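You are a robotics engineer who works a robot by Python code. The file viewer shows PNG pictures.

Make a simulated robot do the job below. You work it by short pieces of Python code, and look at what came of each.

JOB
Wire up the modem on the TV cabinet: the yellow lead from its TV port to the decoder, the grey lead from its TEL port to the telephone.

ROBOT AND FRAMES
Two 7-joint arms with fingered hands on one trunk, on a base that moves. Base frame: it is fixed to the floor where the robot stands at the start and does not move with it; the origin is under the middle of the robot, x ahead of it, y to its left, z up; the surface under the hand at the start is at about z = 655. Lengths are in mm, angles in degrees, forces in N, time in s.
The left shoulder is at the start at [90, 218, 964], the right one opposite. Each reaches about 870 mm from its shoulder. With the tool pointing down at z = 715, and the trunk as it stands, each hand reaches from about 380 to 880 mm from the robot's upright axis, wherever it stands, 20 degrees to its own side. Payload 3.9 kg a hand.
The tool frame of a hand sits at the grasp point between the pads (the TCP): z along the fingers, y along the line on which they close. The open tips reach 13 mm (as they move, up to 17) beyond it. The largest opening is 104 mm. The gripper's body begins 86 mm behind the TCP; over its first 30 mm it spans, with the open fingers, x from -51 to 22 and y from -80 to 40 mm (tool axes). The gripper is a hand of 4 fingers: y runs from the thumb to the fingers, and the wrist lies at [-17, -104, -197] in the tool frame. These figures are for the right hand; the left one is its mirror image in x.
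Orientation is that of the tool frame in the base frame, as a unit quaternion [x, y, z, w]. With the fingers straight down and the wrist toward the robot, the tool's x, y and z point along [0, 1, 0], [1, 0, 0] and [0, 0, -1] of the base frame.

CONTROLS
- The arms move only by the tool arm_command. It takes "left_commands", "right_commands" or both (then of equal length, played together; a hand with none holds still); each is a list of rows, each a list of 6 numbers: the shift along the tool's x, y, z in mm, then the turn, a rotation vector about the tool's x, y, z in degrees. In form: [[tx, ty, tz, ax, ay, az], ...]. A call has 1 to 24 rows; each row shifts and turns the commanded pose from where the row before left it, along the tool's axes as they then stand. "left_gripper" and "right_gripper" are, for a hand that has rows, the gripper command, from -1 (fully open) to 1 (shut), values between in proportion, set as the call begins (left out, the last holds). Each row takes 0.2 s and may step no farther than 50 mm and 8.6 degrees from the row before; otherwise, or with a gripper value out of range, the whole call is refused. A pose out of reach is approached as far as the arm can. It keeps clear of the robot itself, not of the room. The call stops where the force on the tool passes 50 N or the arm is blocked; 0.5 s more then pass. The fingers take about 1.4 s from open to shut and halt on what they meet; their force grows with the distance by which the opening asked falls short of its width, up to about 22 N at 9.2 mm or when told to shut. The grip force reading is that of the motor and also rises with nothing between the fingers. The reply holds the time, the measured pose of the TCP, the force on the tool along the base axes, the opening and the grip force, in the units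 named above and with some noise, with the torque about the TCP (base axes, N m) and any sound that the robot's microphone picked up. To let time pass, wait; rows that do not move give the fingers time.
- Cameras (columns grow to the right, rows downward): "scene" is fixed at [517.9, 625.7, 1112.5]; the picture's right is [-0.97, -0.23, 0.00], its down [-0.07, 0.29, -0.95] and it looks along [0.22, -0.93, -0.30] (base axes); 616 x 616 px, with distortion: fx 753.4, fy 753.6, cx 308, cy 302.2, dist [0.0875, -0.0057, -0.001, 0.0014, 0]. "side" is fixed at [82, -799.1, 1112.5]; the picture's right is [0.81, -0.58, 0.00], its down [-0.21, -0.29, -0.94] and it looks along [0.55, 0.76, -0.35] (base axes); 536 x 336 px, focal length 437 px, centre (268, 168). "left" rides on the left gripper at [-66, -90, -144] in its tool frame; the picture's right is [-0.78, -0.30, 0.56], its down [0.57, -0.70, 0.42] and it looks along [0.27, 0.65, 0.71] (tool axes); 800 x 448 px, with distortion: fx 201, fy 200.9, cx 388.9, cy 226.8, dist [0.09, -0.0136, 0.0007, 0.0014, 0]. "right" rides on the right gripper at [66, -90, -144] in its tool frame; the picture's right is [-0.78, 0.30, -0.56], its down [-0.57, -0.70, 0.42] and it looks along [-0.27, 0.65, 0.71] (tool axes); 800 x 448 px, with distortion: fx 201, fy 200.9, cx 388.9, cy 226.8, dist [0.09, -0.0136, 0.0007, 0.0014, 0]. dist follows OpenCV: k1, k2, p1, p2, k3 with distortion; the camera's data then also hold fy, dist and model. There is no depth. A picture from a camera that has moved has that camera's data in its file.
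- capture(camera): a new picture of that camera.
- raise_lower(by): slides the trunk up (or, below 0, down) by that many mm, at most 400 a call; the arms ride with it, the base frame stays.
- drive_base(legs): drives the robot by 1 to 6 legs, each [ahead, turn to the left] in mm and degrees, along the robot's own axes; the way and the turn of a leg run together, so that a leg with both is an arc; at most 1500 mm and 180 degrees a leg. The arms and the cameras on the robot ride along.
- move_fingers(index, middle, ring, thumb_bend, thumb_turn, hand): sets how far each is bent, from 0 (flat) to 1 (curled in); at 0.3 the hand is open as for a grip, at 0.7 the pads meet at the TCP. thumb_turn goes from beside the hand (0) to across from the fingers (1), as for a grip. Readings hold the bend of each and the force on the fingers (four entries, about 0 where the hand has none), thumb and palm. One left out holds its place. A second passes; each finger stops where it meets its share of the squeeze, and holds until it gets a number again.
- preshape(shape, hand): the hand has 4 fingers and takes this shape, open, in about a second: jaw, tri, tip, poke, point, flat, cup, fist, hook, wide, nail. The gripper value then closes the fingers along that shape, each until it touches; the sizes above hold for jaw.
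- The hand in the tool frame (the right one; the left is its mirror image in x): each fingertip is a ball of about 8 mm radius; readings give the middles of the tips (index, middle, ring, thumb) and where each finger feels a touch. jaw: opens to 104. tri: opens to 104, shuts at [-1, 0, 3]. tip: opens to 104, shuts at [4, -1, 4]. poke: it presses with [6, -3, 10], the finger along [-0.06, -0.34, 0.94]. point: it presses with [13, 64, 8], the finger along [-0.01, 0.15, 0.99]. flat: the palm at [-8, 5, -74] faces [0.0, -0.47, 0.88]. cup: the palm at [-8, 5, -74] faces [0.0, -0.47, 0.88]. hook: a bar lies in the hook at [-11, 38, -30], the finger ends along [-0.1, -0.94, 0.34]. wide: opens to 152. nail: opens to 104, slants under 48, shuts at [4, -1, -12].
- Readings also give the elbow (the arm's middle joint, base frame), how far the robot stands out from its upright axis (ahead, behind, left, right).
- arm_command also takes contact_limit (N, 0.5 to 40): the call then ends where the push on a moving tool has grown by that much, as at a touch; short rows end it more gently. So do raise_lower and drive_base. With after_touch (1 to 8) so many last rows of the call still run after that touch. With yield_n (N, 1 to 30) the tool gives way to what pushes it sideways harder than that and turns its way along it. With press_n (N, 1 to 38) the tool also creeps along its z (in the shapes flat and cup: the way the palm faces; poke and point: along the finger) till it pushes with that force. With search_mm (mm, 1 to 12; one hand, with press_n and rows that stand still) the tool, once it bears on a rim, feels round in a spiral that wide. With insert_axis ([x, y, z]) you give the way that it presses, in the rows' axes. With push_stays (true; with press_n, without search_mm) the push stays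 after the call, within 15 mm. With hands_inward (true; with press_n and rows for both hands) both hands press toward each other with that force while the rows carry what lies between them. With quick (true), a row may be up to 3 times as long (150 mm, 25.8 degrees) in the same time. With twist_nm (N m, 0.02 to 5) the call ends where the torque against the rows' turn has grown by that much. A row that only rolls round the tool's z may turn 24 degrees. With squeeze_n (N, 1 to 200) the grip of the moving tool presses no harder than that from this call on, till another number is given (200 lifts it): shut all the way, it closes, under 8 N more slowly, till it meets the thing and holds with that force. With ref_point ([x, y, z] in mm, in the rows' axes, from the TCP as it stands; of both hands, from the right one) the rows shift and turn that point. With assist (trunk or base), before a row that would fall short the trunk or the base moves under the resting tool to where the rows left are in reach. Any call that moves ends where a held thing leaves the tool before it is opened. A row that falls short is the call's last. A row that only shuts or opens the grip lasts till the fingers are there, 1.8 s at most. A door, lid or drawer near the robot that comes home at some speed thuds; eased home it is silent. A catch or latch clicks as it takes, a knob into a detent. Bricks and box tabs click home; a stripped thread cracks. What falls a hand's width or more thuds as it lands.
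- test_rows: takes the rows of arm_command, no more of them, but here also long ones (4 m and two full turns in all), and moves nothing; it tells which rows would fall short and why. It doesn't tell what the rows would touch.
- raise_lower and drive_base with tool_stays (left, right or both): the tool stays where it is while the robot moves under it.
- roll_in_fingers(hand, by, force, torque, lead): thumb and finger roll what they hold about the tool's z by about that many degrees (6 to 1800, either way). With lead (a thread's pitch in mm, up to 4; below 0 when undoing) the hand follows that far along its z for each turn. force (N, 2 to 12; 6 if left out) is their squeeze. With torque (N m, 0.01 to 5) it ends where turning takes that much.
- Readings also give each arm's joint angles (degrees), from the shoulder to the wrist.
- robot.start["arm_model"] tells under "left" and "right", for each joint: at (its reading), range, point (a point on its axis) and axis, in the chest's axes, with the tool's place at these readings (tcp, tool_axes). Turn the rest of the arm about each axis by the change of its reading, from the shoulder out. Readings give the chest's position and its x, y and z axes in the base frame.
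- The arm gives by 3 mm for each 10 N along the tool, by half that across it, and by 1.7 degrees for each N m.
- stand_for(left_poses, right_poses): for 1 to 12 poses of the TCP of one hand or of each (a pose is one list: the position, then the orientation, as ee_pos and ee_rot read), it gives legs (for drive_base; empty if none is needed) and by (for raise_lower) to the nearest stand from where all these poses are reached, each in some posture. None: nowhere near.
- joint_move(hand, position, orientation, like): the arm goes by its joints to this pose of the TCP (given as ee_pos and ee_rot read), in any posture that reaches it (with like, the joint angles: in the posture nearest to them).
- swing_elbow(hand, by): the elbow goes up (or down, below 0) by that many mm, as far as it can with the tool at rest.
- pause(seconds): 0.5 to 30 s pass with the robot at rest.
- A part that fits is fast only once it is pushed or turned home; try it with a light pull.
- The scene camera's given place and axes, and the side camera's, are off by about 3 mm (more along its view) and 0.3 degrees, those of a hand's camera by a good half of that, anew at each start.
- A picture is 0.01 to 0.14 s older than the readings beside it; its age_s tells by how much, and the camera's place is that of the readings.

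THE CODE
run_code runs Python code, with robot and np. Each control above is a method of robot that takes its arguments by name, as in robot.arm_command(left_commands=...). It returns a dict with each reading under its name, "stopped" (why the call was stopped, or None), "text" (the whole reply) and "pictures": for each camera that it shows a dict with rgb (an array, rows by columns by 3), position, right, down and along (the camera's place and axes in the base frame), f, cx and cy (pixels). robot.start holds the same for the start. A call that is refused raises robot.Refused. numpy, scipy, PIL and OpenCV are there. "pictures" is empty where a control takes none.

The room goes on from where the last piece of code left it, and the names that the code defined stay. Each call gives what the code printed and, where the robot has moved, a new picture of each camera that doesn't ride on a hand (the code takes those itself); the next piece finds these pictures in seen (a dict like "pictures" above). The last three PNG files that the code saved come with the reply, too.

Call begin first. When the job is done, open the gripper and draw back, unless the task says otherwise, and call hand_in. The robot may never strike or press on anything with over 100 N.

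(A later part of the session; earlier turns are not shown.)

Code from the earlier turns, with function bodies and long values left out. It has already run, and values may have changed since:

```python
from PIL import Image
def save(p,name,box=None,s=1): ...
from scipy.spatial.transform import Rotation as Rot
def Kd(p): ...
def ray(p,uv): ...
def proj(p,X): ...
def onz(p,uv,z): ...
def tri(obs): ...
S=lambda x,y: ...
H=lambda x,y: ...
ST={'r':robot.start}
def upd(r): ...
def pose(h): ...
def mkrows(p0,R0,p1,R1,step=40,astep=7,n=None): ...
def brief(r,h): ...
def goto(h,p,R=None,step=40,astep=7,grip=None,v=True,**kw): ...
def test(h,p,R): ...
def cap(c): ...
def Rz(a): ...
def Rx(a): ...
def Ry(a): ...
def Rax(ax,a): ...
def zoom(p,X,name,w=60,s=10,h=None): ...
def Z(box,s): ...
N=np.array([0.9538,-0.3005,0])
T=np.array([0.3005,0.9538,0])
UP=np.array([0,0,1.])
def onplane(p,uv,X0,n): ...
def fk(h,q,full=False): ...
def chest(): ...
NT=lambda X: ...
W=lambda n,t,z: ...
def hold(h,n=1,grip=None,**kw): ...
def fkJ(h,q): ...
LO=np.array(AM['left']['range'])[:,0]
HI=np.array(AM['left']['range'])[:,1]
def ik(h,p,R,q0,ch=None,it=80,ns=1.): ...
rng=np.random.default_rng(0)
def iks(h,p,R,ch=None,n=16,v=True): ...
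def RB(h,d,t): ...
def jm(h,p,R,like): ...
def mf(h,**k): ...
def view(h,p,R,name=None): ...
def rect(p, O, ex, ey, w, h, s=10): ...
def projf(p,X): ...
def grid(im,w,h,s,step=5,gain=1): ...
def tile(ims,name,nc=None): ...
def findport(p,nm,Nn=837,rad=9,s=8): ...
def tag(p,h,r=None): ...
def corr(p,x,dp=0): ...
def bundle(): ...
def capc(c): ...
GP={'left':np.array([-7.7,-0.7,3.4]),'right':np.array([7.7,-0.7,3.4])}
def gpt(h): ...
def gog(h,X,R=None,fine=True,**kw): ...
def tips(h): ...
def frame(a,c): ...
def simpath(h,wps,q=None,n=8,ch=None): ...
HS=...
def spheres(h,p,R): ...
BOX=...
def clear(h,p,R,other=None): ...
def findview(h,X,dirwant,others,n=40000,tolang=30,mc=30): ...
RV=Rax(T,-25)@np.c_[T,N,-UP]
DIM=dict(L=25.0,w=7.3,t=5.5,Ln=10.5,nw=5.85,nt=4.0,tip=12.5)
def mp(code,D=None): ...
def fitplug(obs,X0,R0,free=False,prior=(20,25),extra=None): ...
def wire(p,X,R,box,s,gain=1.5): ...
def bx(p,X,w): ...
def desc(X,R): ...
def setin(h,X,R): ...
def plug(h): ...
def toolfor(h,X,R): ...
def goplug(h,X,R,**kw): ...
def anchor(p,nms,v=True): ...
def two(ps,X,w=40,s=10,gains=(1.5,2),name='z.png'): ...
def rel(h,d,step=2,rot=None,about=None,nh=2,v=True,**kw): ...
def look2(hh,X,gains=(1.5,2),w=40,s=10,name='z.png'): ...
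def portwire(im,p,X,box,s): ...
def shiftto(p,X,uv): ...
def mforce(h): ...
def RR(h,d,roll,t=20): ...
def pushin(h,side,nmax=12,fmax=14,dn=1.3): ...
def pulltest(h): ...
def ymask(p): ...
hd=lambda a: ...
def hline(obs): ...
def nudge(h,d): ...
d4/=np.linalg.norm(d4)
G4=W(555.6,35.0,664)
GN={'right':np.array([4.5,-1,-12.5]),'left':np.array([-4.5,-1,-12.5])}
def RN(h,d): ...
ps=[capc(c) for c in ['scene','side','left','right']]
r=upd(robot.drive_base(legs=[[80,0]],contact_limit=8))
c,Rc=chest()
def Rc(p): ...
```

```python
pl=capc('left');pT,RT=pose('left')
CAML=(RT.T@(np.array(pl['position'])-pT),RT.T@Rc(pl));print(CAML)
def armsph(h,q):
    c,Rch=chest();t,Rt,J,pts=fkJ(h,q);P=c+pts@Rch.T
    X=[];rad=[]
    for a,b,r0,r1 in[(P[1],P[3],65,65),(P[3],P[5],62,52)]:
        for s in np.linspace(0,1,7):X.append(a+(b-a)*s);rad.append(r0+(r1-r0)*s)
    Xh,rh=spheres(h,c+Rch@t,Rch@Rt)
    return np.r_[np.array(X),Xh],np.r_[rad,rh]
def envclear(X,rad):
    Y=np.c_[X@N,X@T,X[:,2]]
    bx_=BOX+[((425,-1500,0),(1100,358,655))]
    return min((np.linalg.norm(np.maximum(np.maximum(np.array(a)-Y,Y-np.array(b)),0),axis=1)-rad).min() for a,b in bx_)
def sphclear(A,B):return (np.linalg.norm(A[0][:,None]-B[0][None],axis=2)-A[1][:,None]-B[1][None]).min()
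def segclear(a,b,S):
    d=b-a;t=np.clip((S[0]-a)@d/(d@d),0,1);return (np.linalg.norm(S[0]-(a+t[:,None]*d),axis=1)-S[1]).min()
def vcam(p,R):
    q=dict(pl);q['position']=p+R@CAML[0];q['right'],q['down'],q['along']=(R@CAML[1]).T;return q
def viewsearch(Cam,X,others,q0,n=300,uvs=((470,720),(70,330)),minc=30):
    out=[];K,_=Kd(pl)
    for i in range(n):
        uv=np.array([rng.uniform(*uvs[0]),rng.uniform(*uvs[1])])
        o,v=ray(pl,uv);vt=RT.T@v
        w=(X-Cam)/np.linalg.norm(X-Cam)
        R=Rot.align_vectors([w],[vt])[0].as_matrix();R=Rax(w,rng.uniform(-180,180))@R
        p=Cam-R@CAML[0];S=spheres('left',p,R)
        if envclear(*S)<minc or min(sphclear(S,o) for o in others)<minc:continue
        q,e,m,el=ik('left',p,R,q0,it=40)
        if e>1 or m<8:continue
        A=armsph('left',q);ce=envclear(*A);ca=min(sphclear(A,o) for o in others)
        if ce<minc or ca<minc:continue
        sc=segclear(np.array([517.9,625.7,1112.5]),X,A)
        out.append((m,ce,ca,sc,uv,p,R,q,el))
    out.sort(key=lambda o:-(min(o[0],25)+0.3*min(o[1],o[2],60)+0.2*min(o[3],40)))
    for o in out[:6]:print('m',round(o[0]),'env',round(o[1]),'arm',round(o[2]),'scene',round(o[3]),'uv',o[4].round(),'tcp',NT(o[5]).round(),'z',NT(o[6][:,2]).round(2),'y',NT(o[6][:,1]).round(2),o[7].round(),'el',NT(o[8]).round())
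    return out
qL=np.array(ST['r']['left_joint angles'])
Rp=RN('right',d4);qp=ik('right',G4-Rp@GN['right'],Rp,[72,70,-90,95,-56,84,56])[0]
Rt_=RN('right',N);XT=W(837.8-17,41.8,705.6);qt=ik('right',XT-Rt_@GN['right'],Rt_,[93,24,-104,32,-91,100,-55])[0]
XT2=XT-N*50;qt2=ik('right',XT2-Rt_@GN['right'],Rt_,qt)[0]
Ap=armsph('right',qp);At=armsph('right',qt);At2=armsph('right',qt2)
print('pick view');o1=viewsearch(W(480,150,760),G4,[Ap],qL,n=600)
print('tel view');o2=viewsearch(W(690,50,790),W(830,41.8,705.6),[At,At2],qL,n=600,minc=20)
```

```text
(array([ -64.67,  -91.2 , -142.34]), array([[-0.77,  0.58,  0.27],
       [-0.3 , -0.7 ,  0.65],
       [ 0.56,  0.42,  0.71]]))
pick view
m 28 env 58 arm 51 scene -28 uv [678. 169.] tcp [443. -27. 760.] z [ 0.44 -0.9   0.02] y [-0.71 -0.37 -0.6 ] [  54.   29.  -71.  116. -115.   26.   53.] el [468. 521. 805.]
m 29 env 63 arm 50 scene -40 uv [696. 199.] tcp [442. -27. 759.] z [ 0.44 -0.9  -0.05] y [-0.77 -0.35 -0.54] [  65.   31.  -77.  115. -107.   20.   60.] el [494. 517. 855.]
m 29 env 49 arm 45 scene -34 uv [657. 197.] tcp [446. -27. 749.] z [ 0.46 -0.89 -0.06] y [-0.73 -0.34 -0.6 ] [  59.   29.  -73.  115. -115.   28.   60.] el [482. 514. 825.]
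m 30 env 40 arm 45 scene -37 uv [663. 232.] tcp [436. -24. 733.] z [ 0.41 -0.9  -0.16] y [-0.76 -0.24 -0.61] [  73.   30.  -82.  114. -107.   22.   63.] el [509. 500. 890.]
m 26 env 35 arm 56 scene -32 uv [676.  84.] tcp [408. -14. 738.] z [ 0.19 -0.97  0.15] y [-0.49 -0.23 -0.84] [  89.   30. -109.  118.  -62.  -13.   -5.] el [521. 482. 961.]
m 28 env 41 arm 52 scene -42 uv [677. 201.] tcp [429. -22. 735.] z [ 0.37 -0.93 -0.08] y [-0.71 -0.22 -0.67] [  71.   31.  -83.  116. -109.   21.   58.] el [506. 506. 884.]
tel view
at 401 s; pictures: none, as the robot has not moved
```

```python
XV=W(830,41.8,705.6)
for C in [(650,45,760),(620,45,770),(700,150,760),(720,170,750),(680,120,750),(660,90,750),(690,-10,760)]:
    print(C);o2=viewsearch(W(*C),XV,[At,At2],qL,n=500,minc=15,uvs=((450,760),(40,380)))
```

```text
(650, 45, 760)
m 25 env 28 arm 33 scene -13 uv [610. 168.] tcp [757. 177. 697.] z [ 0.62  0.22 -0.76] y [0.59 0.51 0.63] [ 113.    2. -120.   73. -122.   90.  -37.] el [ 488.  313. 1030.]
m 24 env 40 arm 22 scene -1 uv [615. 170.] tcp [760. 180. 710.] z [ 0.63  0.27 -0.73] y [0.59 0.44 0.68] [ 115.    1. -121.   73. -123.   91.  -41.] el [ 485.  308. 1036.]
m 20 env 36 arm 35 scene -7 uv [680. 118.] tcp [738. 194. 707.] z [ 0.53  0.37 -0.76] y [0.58 0.5  0.65] [ 115.    1. -120.   72. -115.   95.  -44.] el [ 483.  305. 1036.]
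m 25 env 19 arm 32 scene -13 uv [612.  73.] tcp [736. 188. 691.] z [ 0.4   0.34 -0.85] y [0.72 0.46 0.52] [ 113.    5. -116.   73. -115.   90.  -54.] el [ 493.  327. 1036.]
m 17 env 25 arm 37 scene 12 uv [704. 250.] tcp [745. 184. 692.] z [ 0.75  0.21 -0.63] y [0.29 0.75 0.6 ] [ 110.   -5. -122.   67. -118.   98.  -15.] el [ 481.  290. 1002.]
m 16 env 32 arm 37 scene 3 uv [742. 193.] tcp [735. 193. 701.] z [ 0.66  0.31 -0.69] y [0.38 0.66 0.65] [ 113.   -3. -122.   69. -115.   99.  -26.] el [ 480.  292. 1018.]
(620, 45, 770)
m 27 env 29 arm 36 scene 5 uv [572. 161.] tcp [732. 168. 699.] z [ 0.58  0.17 -0.8 ] y [0.66 0.47 0.58] [ 116.    4. -118.   81. -121.   88.  -36.] el [ 486.  319. 1050.]
m 18 env 40 arm 46 scene 9 uv [705. 116.] tcp [701. 195. 711.] z [ 0.52  0.36 -0.77] y [0.54 0.56 0.63] [ 119.    0. -120.   77. -108.   97.  -37.] el [ 474.  297. 1053.]
m 19 env 29 arm 64 scene 22 uv [600. 264.] tcp [737. 160. 695.] z [ 0.81  0.03 -0.58] y [0.35 0.78 0.52] [ 113.   -4. -122.   73. -122.   95.   -4.] el [ 479.  289. 1014.]
m 29 env 21 arm 29 scene 1 uv [518. 180.] tcp [748. 146. 691.] z [ 0.6   0.03 -0.8 ] y [0.72 0.42 0.55] [ 115.    6. -117.   82. -128.   81.  -34.] el [ 492.  329. 1046.]
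m 20 env 16 arm 58 scene 31 uv [685. 174.] tcp [705. 180. 685.] z [ 0.61  0.18 -0.77] y [0.44 0.73 0.52] [ 115.   -1. -119.   76. -111.   95.  -19.] el [ 482.  300. 1032.]
m 17 env 47 arm 55 scene -1 uv [676. 218.] tcp [722. 185. 718.] z [ 0.71  0.25 -0.65] y [0.41 0.61 0.68] [ 118.   -3. -123.   76. -115.   98.  -22.] el [ 470.  286. 1041.]
(700, 150, 760)
m 46 env 27 arm 26 scene 19 uv [731.  60.] tcp [665. -28. 763.] z [ 0.33 -0.86  0.4 ] y [-0.24 -0.48 -0.84] [ 50.  23. -68.  82. -48.  18. -58.] el [458. 496. 781.]
m 45 env 22 arm 23 scene 19 uv [687.  64.] tcp [671. -29. 758.] z [ 0.33 -0.85  0.4 ] y [-0.17 -0.47 -0.86] [ 49.  22. -67.  81. -52.  16. -59.] el [456. 492. 776.]
(720, 170, 750)
(680, 120, 750)
(660, 90, 750)
m 25 env 29 arm 46 scene -16 uv [720.  82.] tcp [776. 220. 700.] z [ 0.6   0.27 -0.75] y [0.66 0.37 0.66] [ 113.    9. -122.   80. -128.   86.  -44.] el [ 498.  344. 1044.]
m 24 env 26 arm 46 scene -11 uv [696. 120.] tcp [782. 212. 696.] z [ 0.64  0.2  -0.74] y [0.64 0.4  0.66] [ 113.    8. -123.   80. -131.   85.  -38.] el [ 498.  343. 1040.]
m 22 env 31 arm 26 scene -32 uv [742. 100.] tcp [783. 221. 726.] z [ 0.67  0.33 -0.66] y [0.6  0.27 0.75] [ 116.    6. -125.   80. -129.   89.  -45.] el [ 489.  327. 1051.]
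m 19 env 18 arm 28 scene -24 uv [688. 197.] tcp [799. 203. 723.] z [ 0.79  0.15 -0.6 ] y [0.53 0.35 0.78] [ 115.    4. -128.   80. -136.   87.  -30.] el [ 489.  321. 1041.]
m 18 env 18 arm 21 scene -29 uv [695. 210.] tcp [801. 202. 732.] z [ 0.81  0.16 -0.56] y [0.49 0.32 0.81] [ 116.    2. -129.   79. -137.   89.  -29.] el [ 486.  315. 1042.]
m 15 env 15 arm 29 scene -17 uv [719. 300.] tcp [804. 199. 739.] z [ 0.9   0.07 -0.42] y [0.34 0.47 0.82] [ 114.   -2. -132.   76. -138.   94.  -14.] el [ 484.  301. 1022.]
(690, -10, 760)
at 401 s; pictures: none, as the robot has not moved
```

```python
GPtip={k:v.copy() for k,v in GP.items()}
GP['right']=GN['right'].copy()
r=upd(robot.preshape(shape='nail',hand='right'));print(r['right_fingertips'],r['right_opening'],r['right_bend'])
simpath('right',[(W(600,40,830),RB('right',Rz(-60)@N,8)),(G4+UP*80,Rp),(G4,Rp)])
```

```text
[[11.8, 54.9, 4.4], [-10.2, -4.1, -45.0], [-30.7, -7.3, -54.7], [0.0, -58.8, 1.1]] 95.0 [0.33, 0.93, 0.95, 0.35, 0.98]
[ 115.   57. -114.   92.  -56.  108.   17.] minmargin 6 err 0.0 elbow [ 456. -121. 1108.] wrist [ 666.  132. 1009.]
[  90.   75. -103.  100.  -45.   86.   56.] minmargin 9 err 0.0 elbow [ 416. -214. 1027.] wrist [658.  10. 928.]
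[ 75.  70. -94.  96. -54.  82.  55.] minmargin 30 err 0.0 elbow [ 428. -214.  970.] wrist [658.  10. 848.]
at 402 s; pictures: scene, side
```

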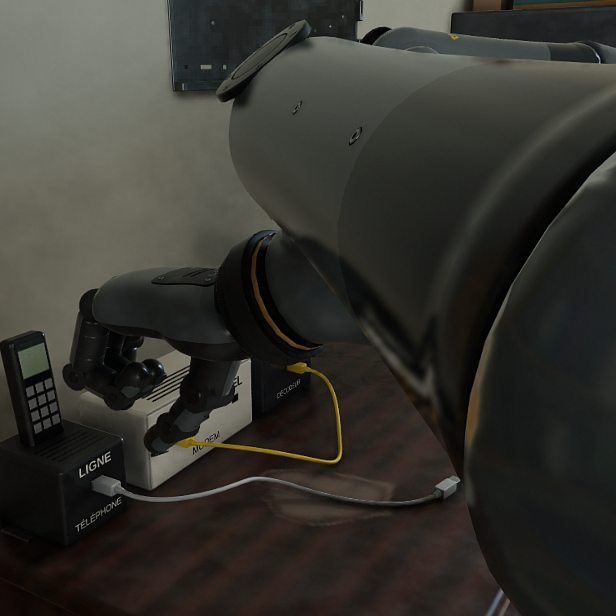

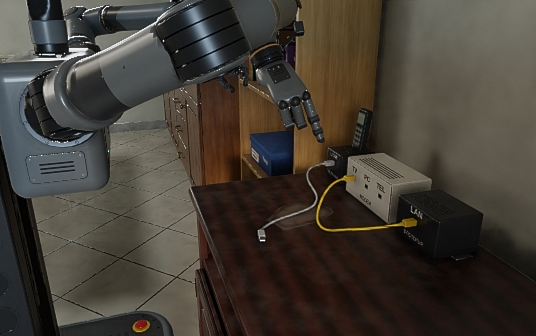

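```python
w1=(W(620,20,790),RB('right',Rz(-55)@N,14));w2=(G4+UP*80,Rp)
simpath('right',[w1,w2])
r=gog('right',*w1,fine=False,step=25,astep=5,grip=0.4);print(r['right_joint angles'])
if not r['stopped']:
    r=gog('right',*w2,step=25,astep=5);print(r['right_joint angles'],r['right_fingertips'],r['right_opening'])
pr=capc('right');save(pr,'a.png');b=zoom(pr,G4,'b.png',w=40,s=10)
```

```text
[ 112.   54. -115.   91.  -66.  105.   15.] minmargin 7 err 0.0 elbow [ 469. -115. 1092.] wrist [667. 133. 963.]
[  90.   75. -102.  100.  -46.   86.   56.] minmargin 11 err 0.0 elbow [ 416. -214. 1026.] wrist [658.  10. 928.]
right t 406.8 pos [595.2, -168.2, 776.1] F [0.2, 0.2, -1.2] T [0.0, -0.03, -0.01] open 30.7 gf 0.0 stop None
  G [ 596.61 -169.16  789.31] NT [619.88  17.94 789.31]
[110.0, 55.0, -112.7, 90.8, -66.9, 106.6, 15.3]
right t 411.4 pos [543.3, -128.4, 731.5] F [-0.8, -1.4, 0.2] T [0.03, 0.01, -0.02] open 30.7 gf 0.0 stop None
  G [ 540.97 -132.4   743.99] NT [555.77  36.28 743.99]
[99.4, 73.3, -114.2, 100.4, -40.5, 82.3, 52.4] [[9.3, 21.6, -11.4], [-11.5, -4.0, -46.1], [-30.7, -7.3, -54.7], [1.1, -23.3, -13.4]] 30.7
b.png box (304, 241, 384, 321) s 10
at 411 s; pictures: scene, side, a.png, b.png
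```

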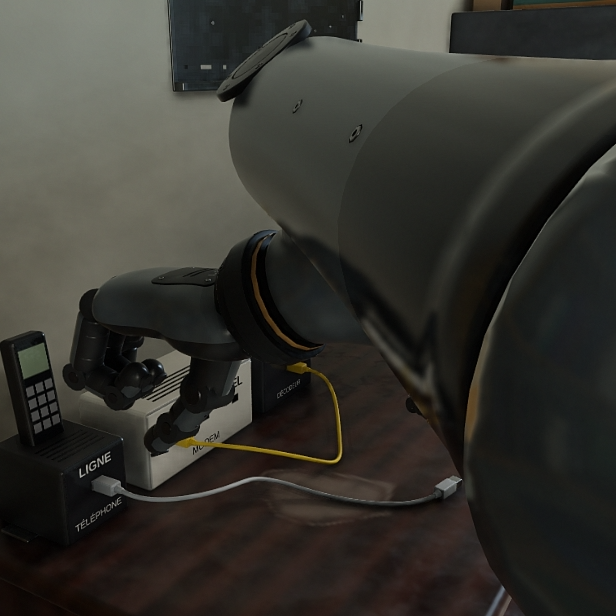

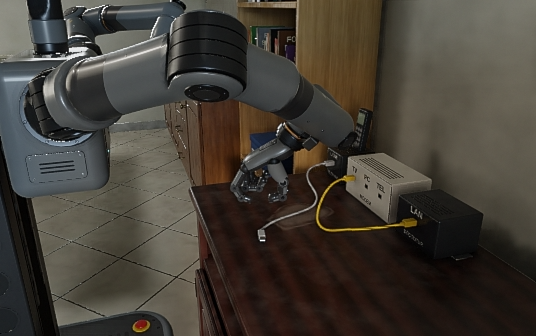

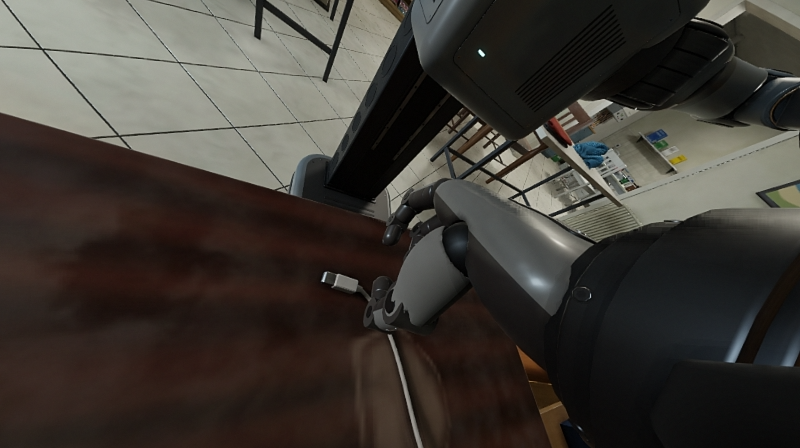

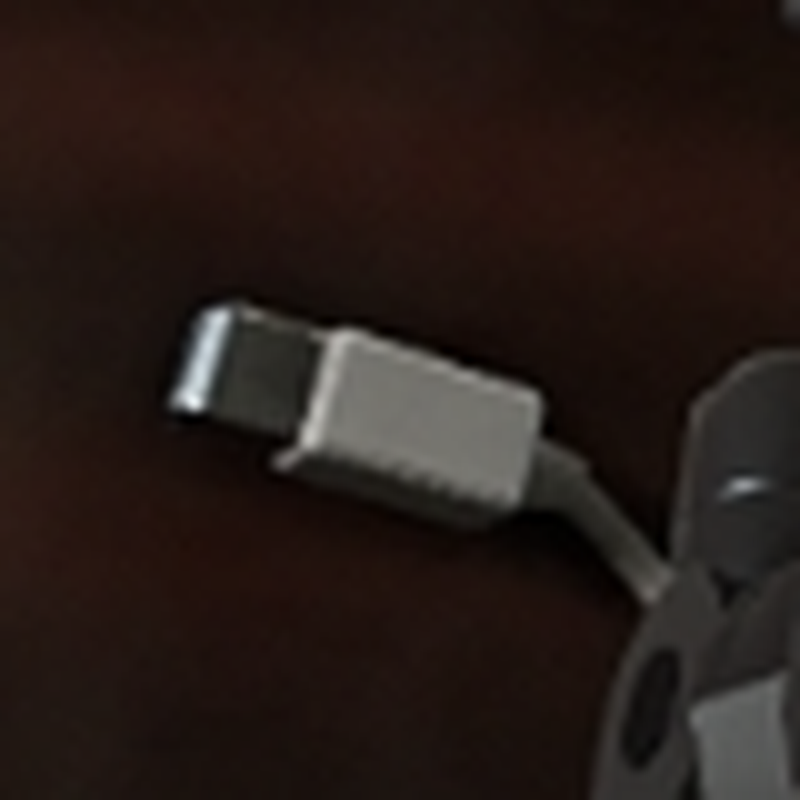

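```python
z=Z(b,10)
obs=[(pr,'F+-',z(340,330)),(pr,'F--',z(301,452)),(pr,'B+-',z(543,396)),(pr,'B--',z(519,507)),(pr,'F-+',z(275,466)),(pr,'B-+',z(487,525)),(pr,'N+-',z(232,305)),(pr,'N--',z(198,412))]
R0p=frame(d4,-UP)
X,R=fitplug(obs,W(555.6,35,660.6)+d4*12.4,R0p,extra=lambda X,R:[(X[2]-660.6)/0.4,R[2,0]/0.03,R[2,1]/0.03]);desc(X,R)
wire(pr,X,R,b,10).save('a.png');X4,R4=X,R
print('centre',NT(X-R[:,0]*12.4))
```

```text
rms px 0.28 sd [0.23 0.29 0.4  1.53 1.9  0.93] 
front [554.23  24.86 660.65] a [-0.22 -0.97 -0.04] b [-0.97  0.22  0.01] c [ 0.    0.04 -1.  ] yaw -102.9 pitch -2.3 roll(b up) 0.5
centre [557.    36.94 661.15]
at 411 s; pictures: a.png
```

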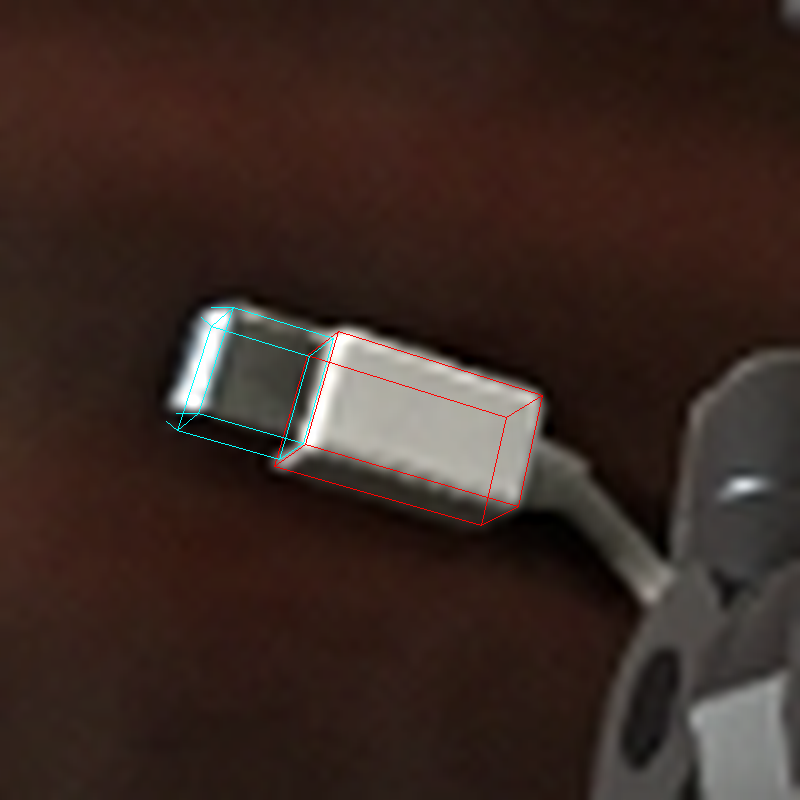

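```python
d4=R4[:,0].copy();d4[2]=0;d4/=np.linalg.norm(d4)
Rp=RN('right',d4)
P4=X4-d4*17.5;P4[2]=655
hold('right',6,grip=0.52);print(ST['r']['right_fingertips'],ST['r']['right_opening'])
f=np.array(ST['r']['right_fingertips']);print('mid',(f[0]+f[3])/2)
r=gog('right',P4+UP*40,Rp,step=15);
r=gog('right',P4+UP*22,Rp,step=6,contact_limit=3);print(NT(tips('right')[0]),NT(tips('right')[1]))
pr=capc('right');b=zoom(pr,P4+UP*10,'b.png',w=50,s=8)
```

```text
[[8.8, 19.5, -11.8], [-11.5, -4.0, -46.1], [-30.2, -7.0, -53.5], [0.5, -20.7, -12.9]] 26.1
mid [  4.65  -0.6  -12.35]
right t 415.9 pos [547.9, -123.6, 681.0] F [-0.2, 0.4, 0.6] T [0.02, 0.04, 0.02] open 26.1 gf 0.0 stop None
  G [ 545.54 -127.58  693.49] NT [558.68  42.25 693.49]
right t 418.8 pos [546.4, -123.9, 662.5] F [0.5, -0.6, 0.6] T [0.0, -0.01, -0.02] open 26.1 gf 0.2 stop None
  G [ 544.04 -127.88  674.99] NT [557.33  41.51 674.99]
[537.02  46.62 674.33] [576.8   36.49 675.36]
b.png box (329, 216, 429, 316) s 8
at 419 s; pictures: scene, side, b.png
```

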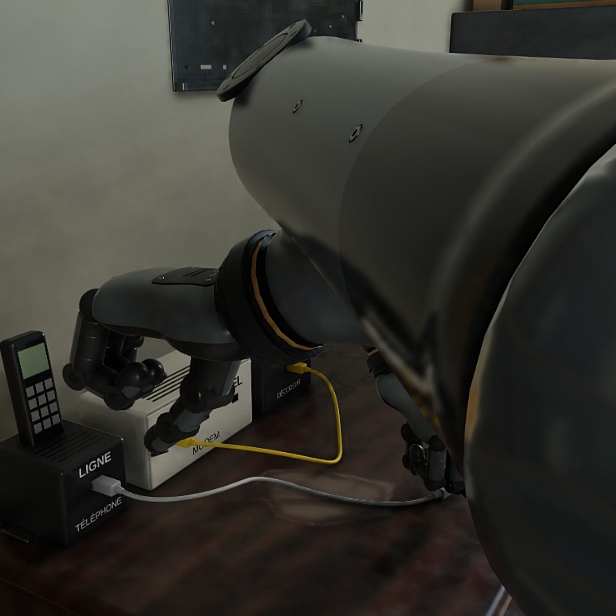

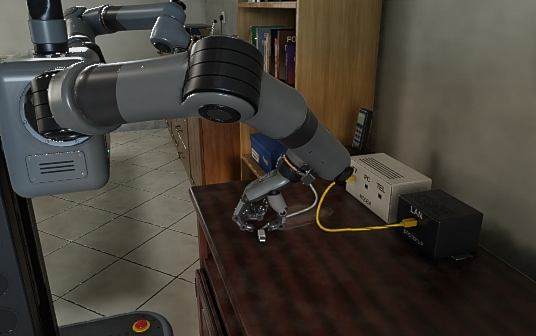

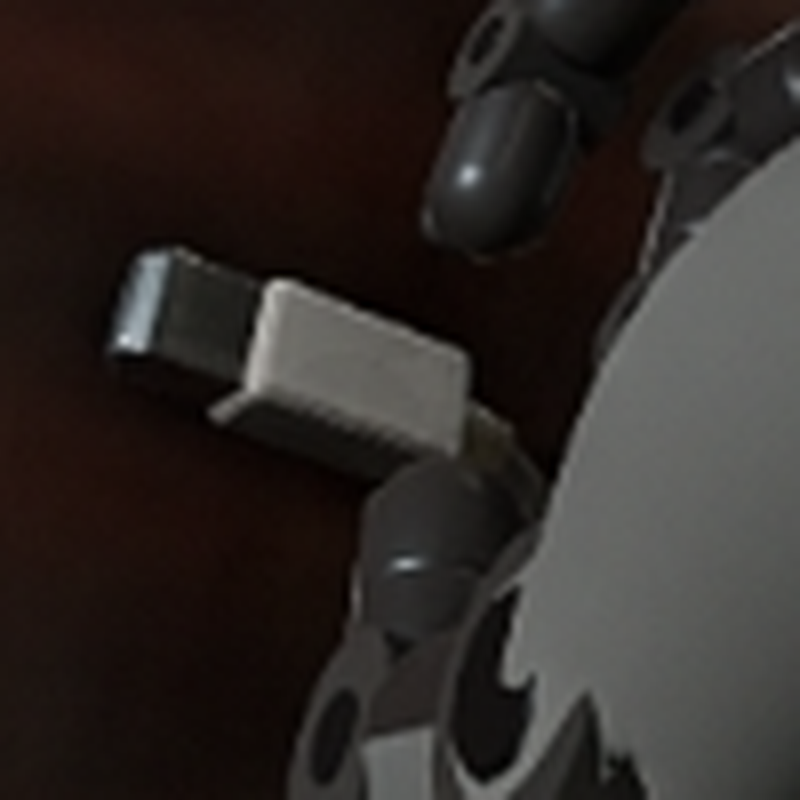

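```python
z=Z(b,8)
obs2=[(pr,'F+-',z(274,281)),(pr,'F--',z(247,392)),(pr,'B+-',z(468,354)),(pr,'B--',z(458,452)),(pr,'F-+',z(212,415)),(pr,'N+-',z(172,251)),(pr,'N--',z(143,353))]
X,R=fitplug(obs2,X4,R4,extra=lambda X,R:[(X[2]-660.6)/0.4,R[2,0]/0.03,R[2,1]/0.03]);desc(X,R)
P4=X-d4*17.5;P4[2]=655;print(NT(P4))
m=tips('right').mean(0);d=P4-m;d[2]=0;print(NT(d))
rel('right',d-UP*4,step=1.5,contact_limit=3)
for i in range(8):
    r=rel('right',-UP*1.3,step=0.7,nh=2,v=False);f=mforce('right');print(f,NT(tips('right')[0]),NT(tips('right')[1]),r['right_finger forces'],r.get('right_touch'))
    if f[2]>1.5:break
pr=capc('right');b=zoom(pr,P4+UP*10,'b.png',w=50,s=8)
```

```text
rms px 0.34 sd [0.23 0.34 0.4  1.54 1.29 0.98] 
front [552.43  23.98 660.57] a [-0.2  -0.98 -0.02] b [-0.98  0.2   0.01] c [-0.01  0.02 -1.  ] yaw -101.8 pitch -1.0 roll(b up) 0.5
[556.34  41.04 655.  ]
[-0.57 -0.52  0.  ]
right t 420.0 F(NTZ) [ 0.66 -0.42 -0.3 ] ff [0.1, 0.1, 0.1, 0.1, 0.0, 0.0] stop None G [558.03  41.31 672.89]
[-0.33 -0.06 -0.29] [536.18  45.62 670.63] [575.96  35.49 671.66] [0.0, 0.1, 0.0, 0.0, 0.0, 0.1] None
[-0.07  0.35  0.33] [536.62  47.54 670.13] [576.4   37.41 671.16] [0.1, 0.0, 0.1, 0.1, 0.1, 0.0] None
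[0.18 0.11 0.2 ] [536.76  46.43 668.23] [576.54  36.3  669.26] [0.1, 0.1, 0.1, 0.0, 0.1, 0.1] None
[0.16 0.47 0.1 ] [536.17  46.67 668.13] [575.95  36.54 669.16] [0.0, 0.0, 0.1, 0.1, 0.0, 0.1] None
[-0.37  0.03  0.09] [535.93  46.07 665.13] [575.72  35.94 666.16] [0.0, 0.0, 0.1, 0.0, 0.1, 0.1] None
[-0.24 -0.25 -0.17] [537.46  46.23 665.23] [577.24  36.1  666.26] [0.0, 0.0, 0.0, 0.0, 0.0, 0.0] None
[-0.08  0.24 -0.22] [537.39  46.11 663.03] [577.17  35.98 664.06] [0.1, 0.0, 0.0, 0.1, 0.0, 0.0] None
[-0.09 -0.05 -0.08] [536.28  45.97 662.73] [576.06  35.84 663.76] [0.0, 0.0, 0.0, 0.0, 0.0, 0.1] None
b.png box (337, 207, 437, 307) s 8
at 427 s; pictures: scene, side, b.png
```

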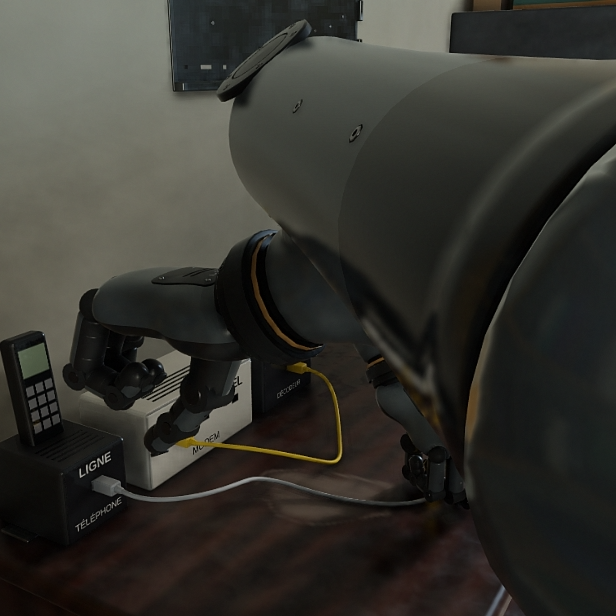

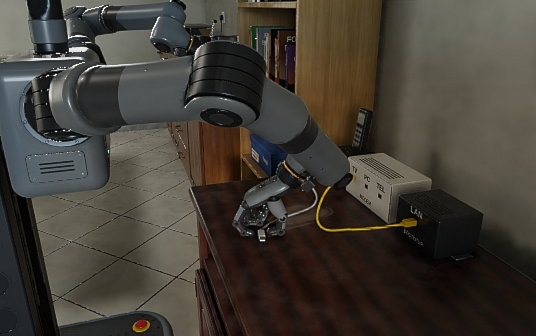

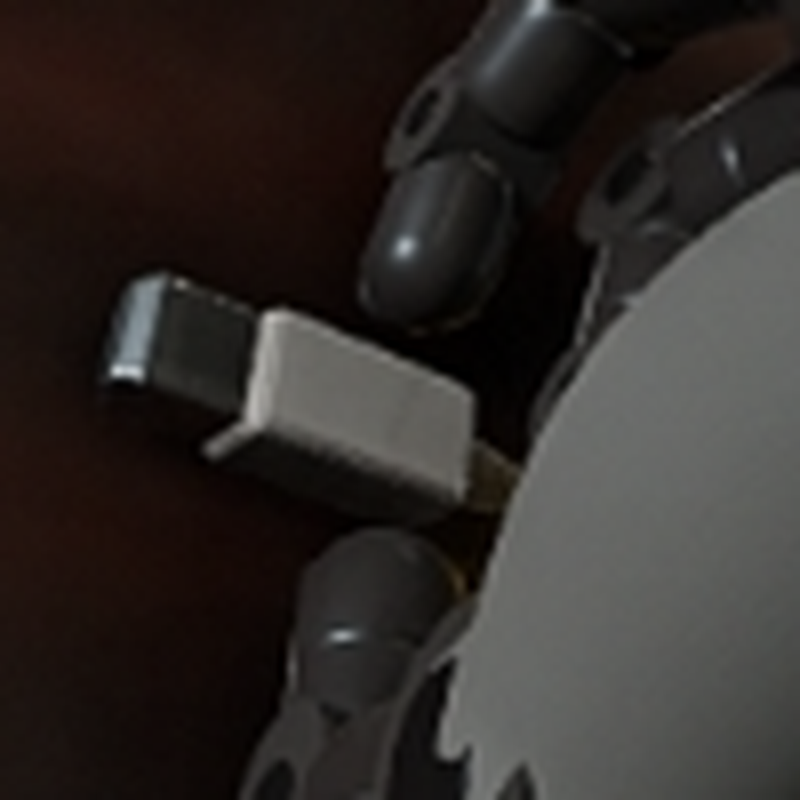

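```python
for i in range(6):
    r=rel('right',-UP*1.0,step=0.5,nh=2,v=False);f=mforce('right');print(f,NT(tips('right')[0]),NT(tips('right')[1]),r['right_finger forces'],r.get('right_touch'))
    if f[2]>1.0:break
pr=capc('right');b=zoom(pr,P4+UP*10,'b.png',w=50,s=8)
```

```text
[-0.15  0.31  1.61] [537.01  46.03 662.23] [576.03  35.93 663.46] [1.6, 0.1, 0.0, 0.0, 0.5, 0.1] [[11.1, 17.4, -5.0], None, None, [6.2, -16.2, -5.2]]
b.png box (337, 207, 437, 307) s 8
at 428 s; pictures: scene, side, b.png
```

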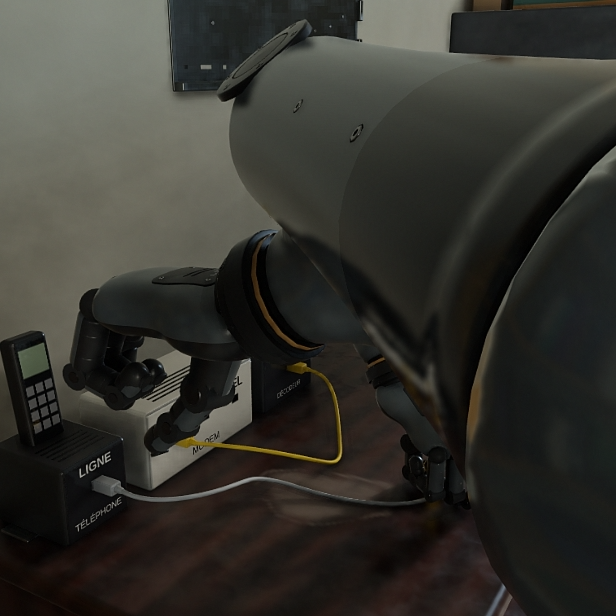

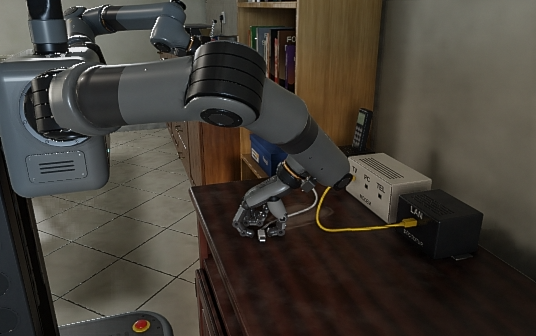

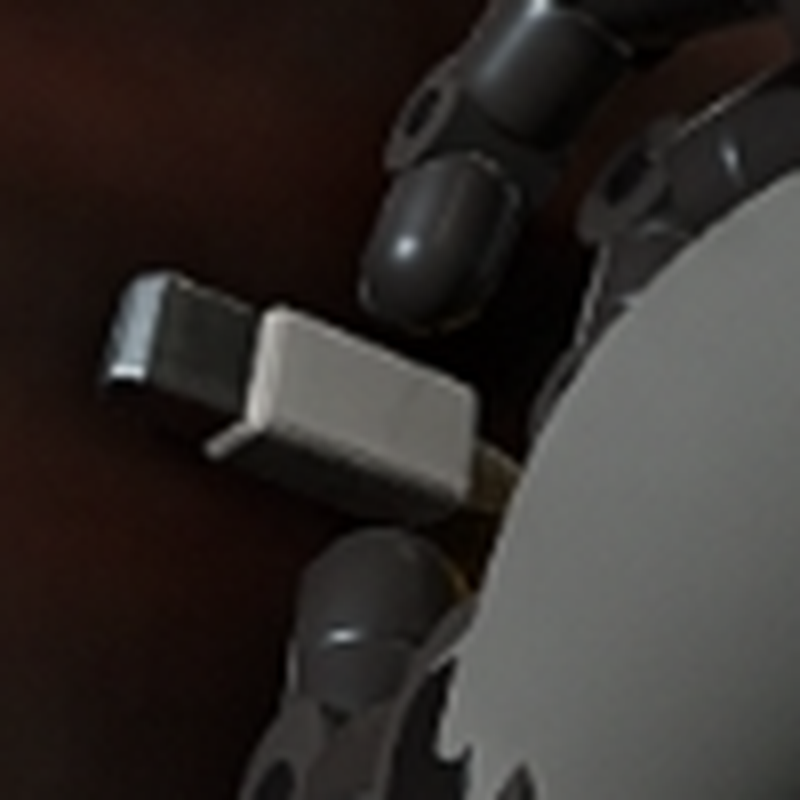

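```python
r=hold('right',8,grip=1,squeeze_n=5,press_n=2);print(r['text'][:1500])
print(r['right_fingertips'],r['right_finger forces'],r.get('right_touch'),r['right_opening'])
r=rel('right',UP*12,step=4);print(r['right_fingertips'],r['right_finger forces'],r.get('right_touch'),r['right_opening'])
pr=capc('right');b=zoom(pr,gpt('right'),'b.png',w=50,s=8)
```

```text
clock: 430.1
left_ee_pos: [718.1, 235.6, 902.7]
left_ee_rot: [0.789, 0.576, 0.126, 0.176]
left_force: [-0.6, 0.0, 0.3]
left_mean force: [0.08, -0.1, 0.14]
left_torque: [0.03, 0.02, -0.01]
left_opening: 25.3
left_grip_force: 0.1
left_shape: fingers
left_bend: [0.59, 0.93, 0.95, 0.63, 1.0]
left_finger forces: [0.1, 0.0, 0.1, 0.1, 0.0, 0.1]
left_fingertips: [[-8.8, 21.6, 3.6], [11.6, -3.5, -45.7], [29.8, -7.3, -54.1], [-0.7, -17.7, 3.0]]
left_joint angles: [103.2, 117.3, -80.8, 142.9, -113.3, 53.8, -116.8]
left_elbow: [415.9, 616.7, 1051.3]
right_ee_pos: [545.5, -124.2, 650.5]
right_ee_rot: [-0.395, 0.918, 0.001, 0.0]
right_force: [0.5, -0.3, 2.6]
right_mean force: [-0.02, -0.08, 2.1]
right_torque: [0.0, 0.04, 0.0]
right_opening: 10.1
right_grip_force: 4.9
right_shape: nail
right_bend: [0.74, 0.99, 1.0, 0.5, 1.0]
right_finger forces: [5.0, 0.1, 0.0, 0.0, 4.2, 0.1]
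right_fingertips: [[7.7, 10.5, -11.3], [-11.5, -2.5, -55.5], [-29.8, -6.9, -60.9], [0.6, -14.8, -13.8]]
right_touch: [[6.4, 6.0, -8.7], -, -, [2.8, -8.9, -12.7]]
right_joint angles: [90.7, 67.0, -115.3, 96.1, -42.9, 74.4, 49.4]
right_elbow: [365.5, -315.3, 1016.8]
right joints allow a turn about the tool's z of: [100.0, -230.0]
trunk travel left (down, up): [-397.0, 543.0]
robot x, y, heading: [201.8, 169.4, -17.4]
stands out: [584.0, 244.0, 570.0, 494.0]
chest position: [203.9, 167.6, 945.7]
chest axes: [[0.9547, -0.2975, 0.0], [0.2975, 0.9547, -0.0001], [0.0, 0.0001, 1.0]]
stops so far: 1
[[7.7, 10.5, -11.3], [-11.5, -2.5, -55.5], [-29.8, -6.9, -60.9], [0.6, -14.8, -13.8]] [5.0, 0.1, 0.0, 0.0, 4.2, 0.1] [[6.4, 6.0, -8.7], None, None, [2.8, -8.9, -12.7]] 10.1
right t 431.2 F(NTZ) [ 0.   0.  -0.2] ff [4.0, 0.0, 0.0, 0.0, 4.0, 0.0] stop None G [556.99  40.91 674.8 ]
[[7.7, 10.5, -11.3], [-10.6, -2.0, -55.2], [-30.2, -5.6, -63.0], [0.6, -14.8, -13.8]] [4.0, 0.0, 0.0, 0.0, 4.0, 0.0] [[5.8, 5.0, -11.9], None, None, [1.8, -8.7, -13.0]] 10.0
b.png box (336, 208, 436, 308) s 8
at 431 s; pictures: scene, side, b.png
```

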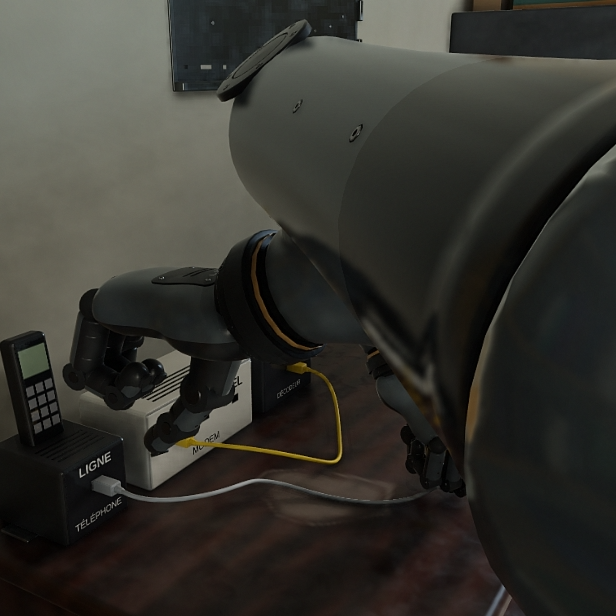

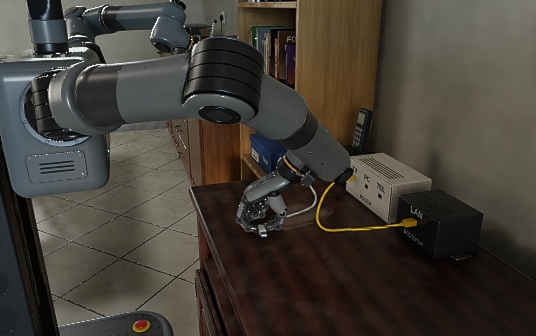

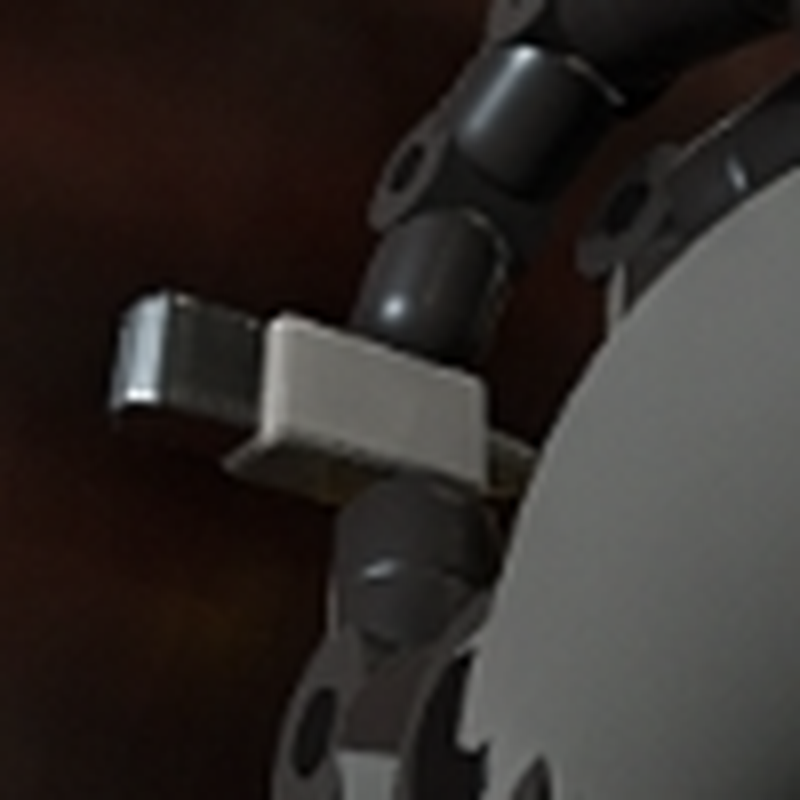

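```python
for s in (8,11,14):
    r=hold('right',4,grip=1,squeeze_n=s);print(s,r['right_fingertips'][0],r['right_fingertips'][3],r['right_finger forces'],r.get('right_touch'),r['right_opening'],r['right_grip_force'],r['stopped'])
pr=capc('right');b=zoom(pr,gpt('right'),'b.png',w=50,s=8)
```

```text
8 [7.7, 10.5, -11.3] [0.6, -14.8, -13.8] [6.5, 0.0, 0.0, 0.0, 6.6, 0.1] [[5.8, 4.7, -11.3], None, None, [3.0, -8.6, -11.7]] 9.4 8.2 None
11 [7.7, 10.5, -11.3] [-0.2, -14.1, -13.5] [9.7, 0.1, 0.0, 0.0, 9.8, 0.0] [[4.0, 5.4, -9.5], None, None, [3.5, -9.4, -10.9]] 8.3 11.0 None
14 [7.7, 10.5, -11.3] [0.2, -14.6, -12.9] [12.3, 0.0, 0.1, 0.0, 12.4, 0.0] [[5.0, 4.8, -9.1], None, None, [3.4, -9.0, -9.5]] 7.6 14.0 None
b.png box (336, 208, 436, 308) s 8
at 434 s; pictures: scene, side, b.png
```

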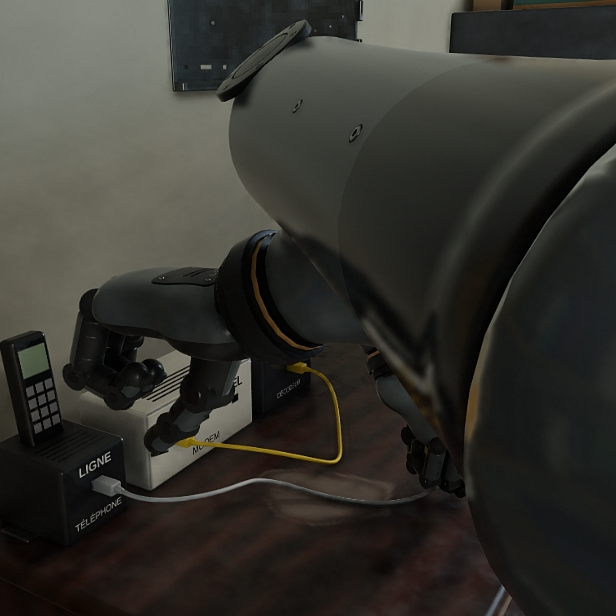

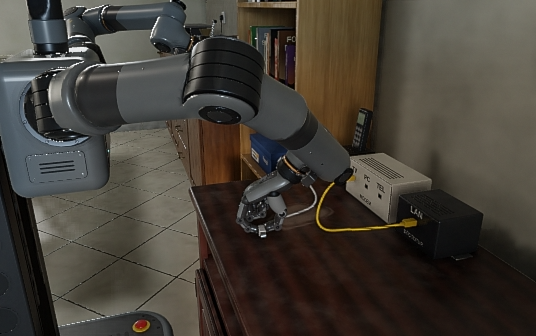

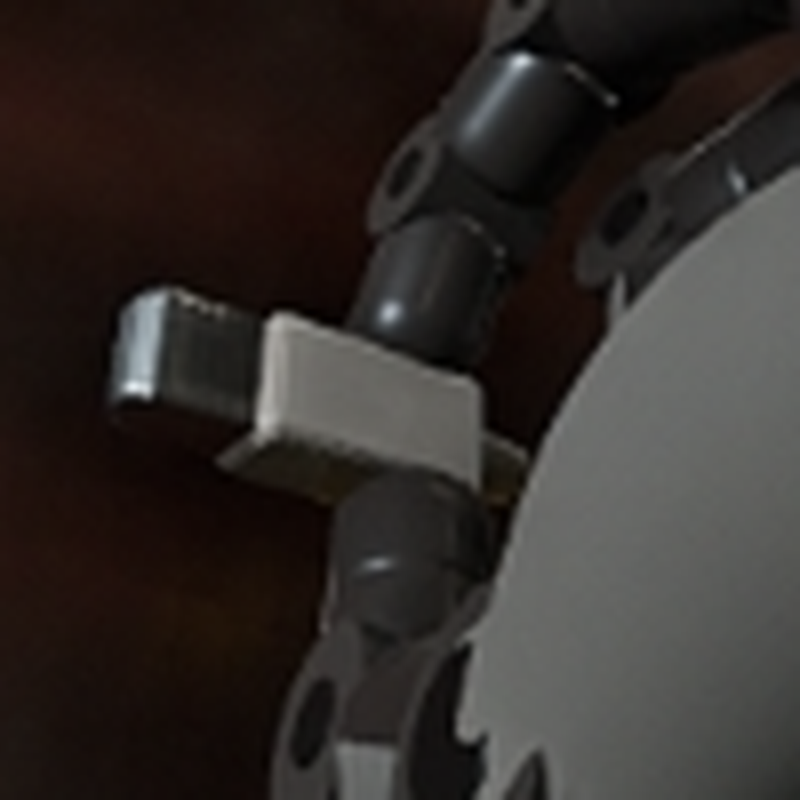

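```python
z=Z(b,8)
obs=[(pr,'F+-',z(273,313)),(pr,'F--',z(260,436)),(pr,'B+-',z(478,382)),(pr,'F-+',z(220,462)),(pr,'N+-',z(168,291)),(pr,'N--',z(152,398))]
G=gpt('right')
X,R=fitplug(obs,G+d4*17-UP*1,R4,prior=(4,25));desc(X,R);print(NT(G))
wire(pr,X,R,b,8).save('a.png');setin('right',X,R)
ps_=capc('side');zoom(ps_,G,'b.png',w=25,s=16)
pl2=capc('left');print(projf(pl2,G))
```

```text
rms px 0.32 sd [0.62 1.81 2.61 2.85 2.35 1.15] 
front [555.59  24.57 669.23] a [-0.15 -0.99 -0.02] b [-0.99  0.15 -0.  ] c [ 0.    0.02 -1.  ] yaw -98.8 pitch -1.4 roll(b up) -0.0
[556.91  40.86 674.59]
in tool [19.73 -6.94 -7.15] [ 0.96 -0.29  0.02] [-0.02  0.01  1.  ]
b.png box (235, 201, 285, 251) s 16
[[-1142.33   283.28]]
at 434 s; pictures: a.png, b.png
```

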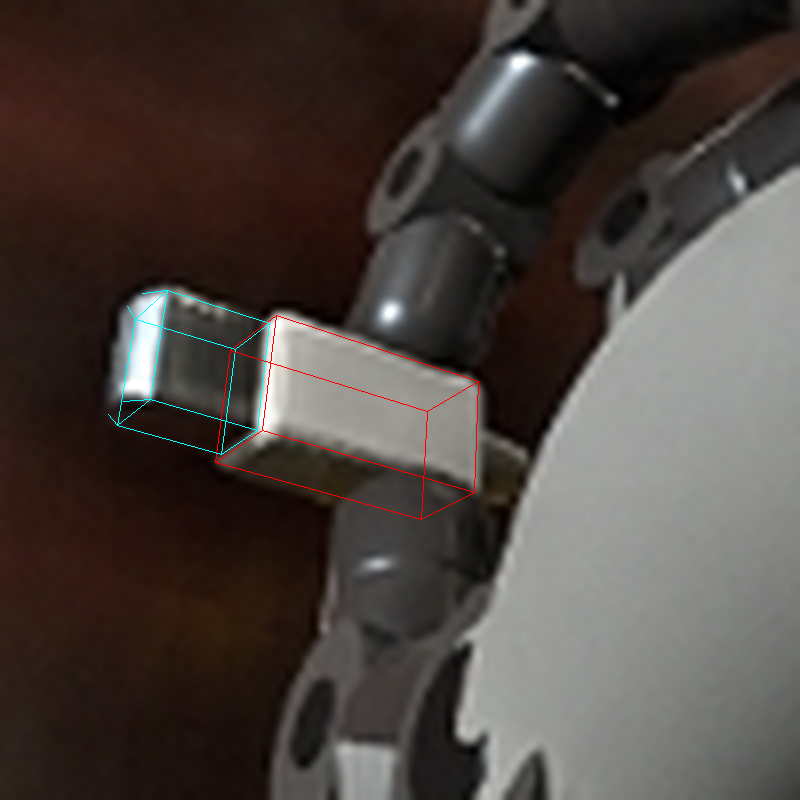

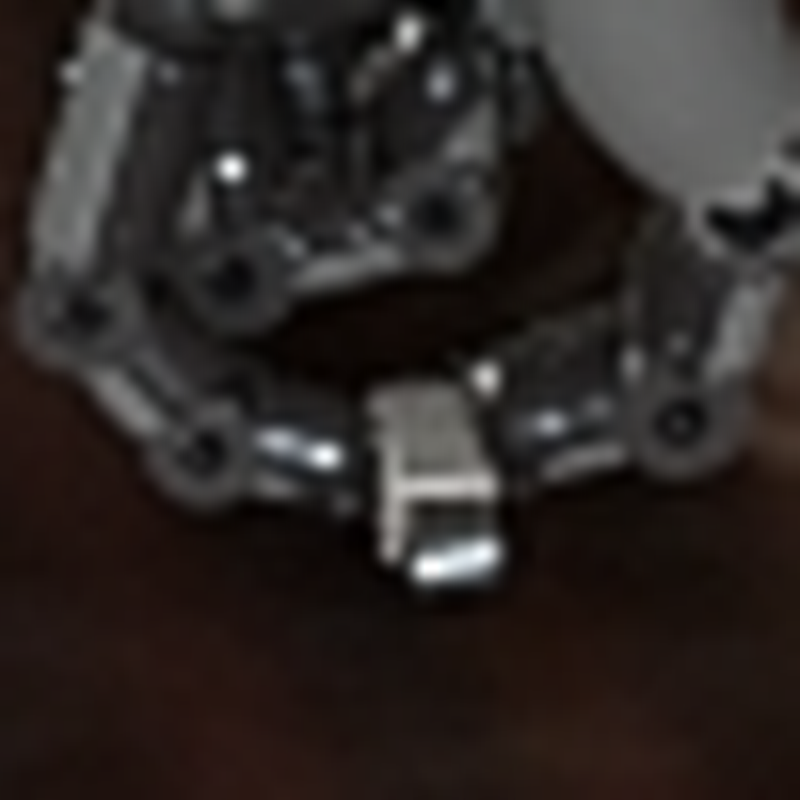

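```python
Xp,Rpl=plug('right')
def wp(X,R):
    p,Rt=toolfor('right',X,R);return p+Rt@GP['right'],Rt
FAp=frame(N,-UP)
w=[(gpt('right')+UP*45,pose('right')[1]),wp(W(640,10,735),frame(Rz(-65)@N,-UP)),wp(W(700,25,738),frame(Rz(-30)@N,-UP)),wp(W(745,42,730),FAp),wp(W(837.8,41.8,705.6),FAp)]
simpath('right',w)
for X,R in w:print(clear('right',X-R@GP['right'],R,spheres('left',*pose('left'))))
```

```text
[ 81.  72. -94.  98. -50.  85.  58.] minmargin 30 err 0.0 elbow [ 423. -216.  998.] wrist [659.  15. 903.]
[  93.   57. -102.   78.  -56.  103.   26.] minmargin 12 err 0.0 elbow [ 477. -148. 1018.] wrist [730.  64. 924.]
[ 102.   46. -112.   70.  -66.  104.   -8.] minmargin 10 err 0.0 elbow [ 499.  -89. 1046.] wrist [743. 121. 927.]
[ 104.   42. -113.   70.  -80.   98.  -33.] minmargin 11 err 0.0 elbow [ 503.  -69. 1051.] wrist [734. 146. 919.]
[  94.   23. -108.   30.  -86.  100.  -52.] minmargin 15 err 0.0 elbow [526.   6. 977.] wrist [827. 146. 895.]
{'table': np.float64(35.093678097622046), 'dev': np.float64(178.59637724143587), 'hand': np.float64(316.7873800706316)}
{'table': np.float64(55.54053701597081), 'dev': np.float64(141.73334377153887), 'hand': np.float64(304.84993007590896)}
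{'table': np.float64(58.54053701597081), 'dev': np.float64(110.19565515857823), 'hand': np.float64(253.97367543987036)}
{'table': np.float64(50.54053701597081), 'dev': np.float64(83.54954672210324), 'hand': np.float64(228.0226119292284)}
{'table': np.float64(26.140537015970835), 'dev': np.float64(-11.00136646511362), 'hand': np.float64(270.66810906036255)}
at 434 s; pictures: none, as the robot has not moved
```

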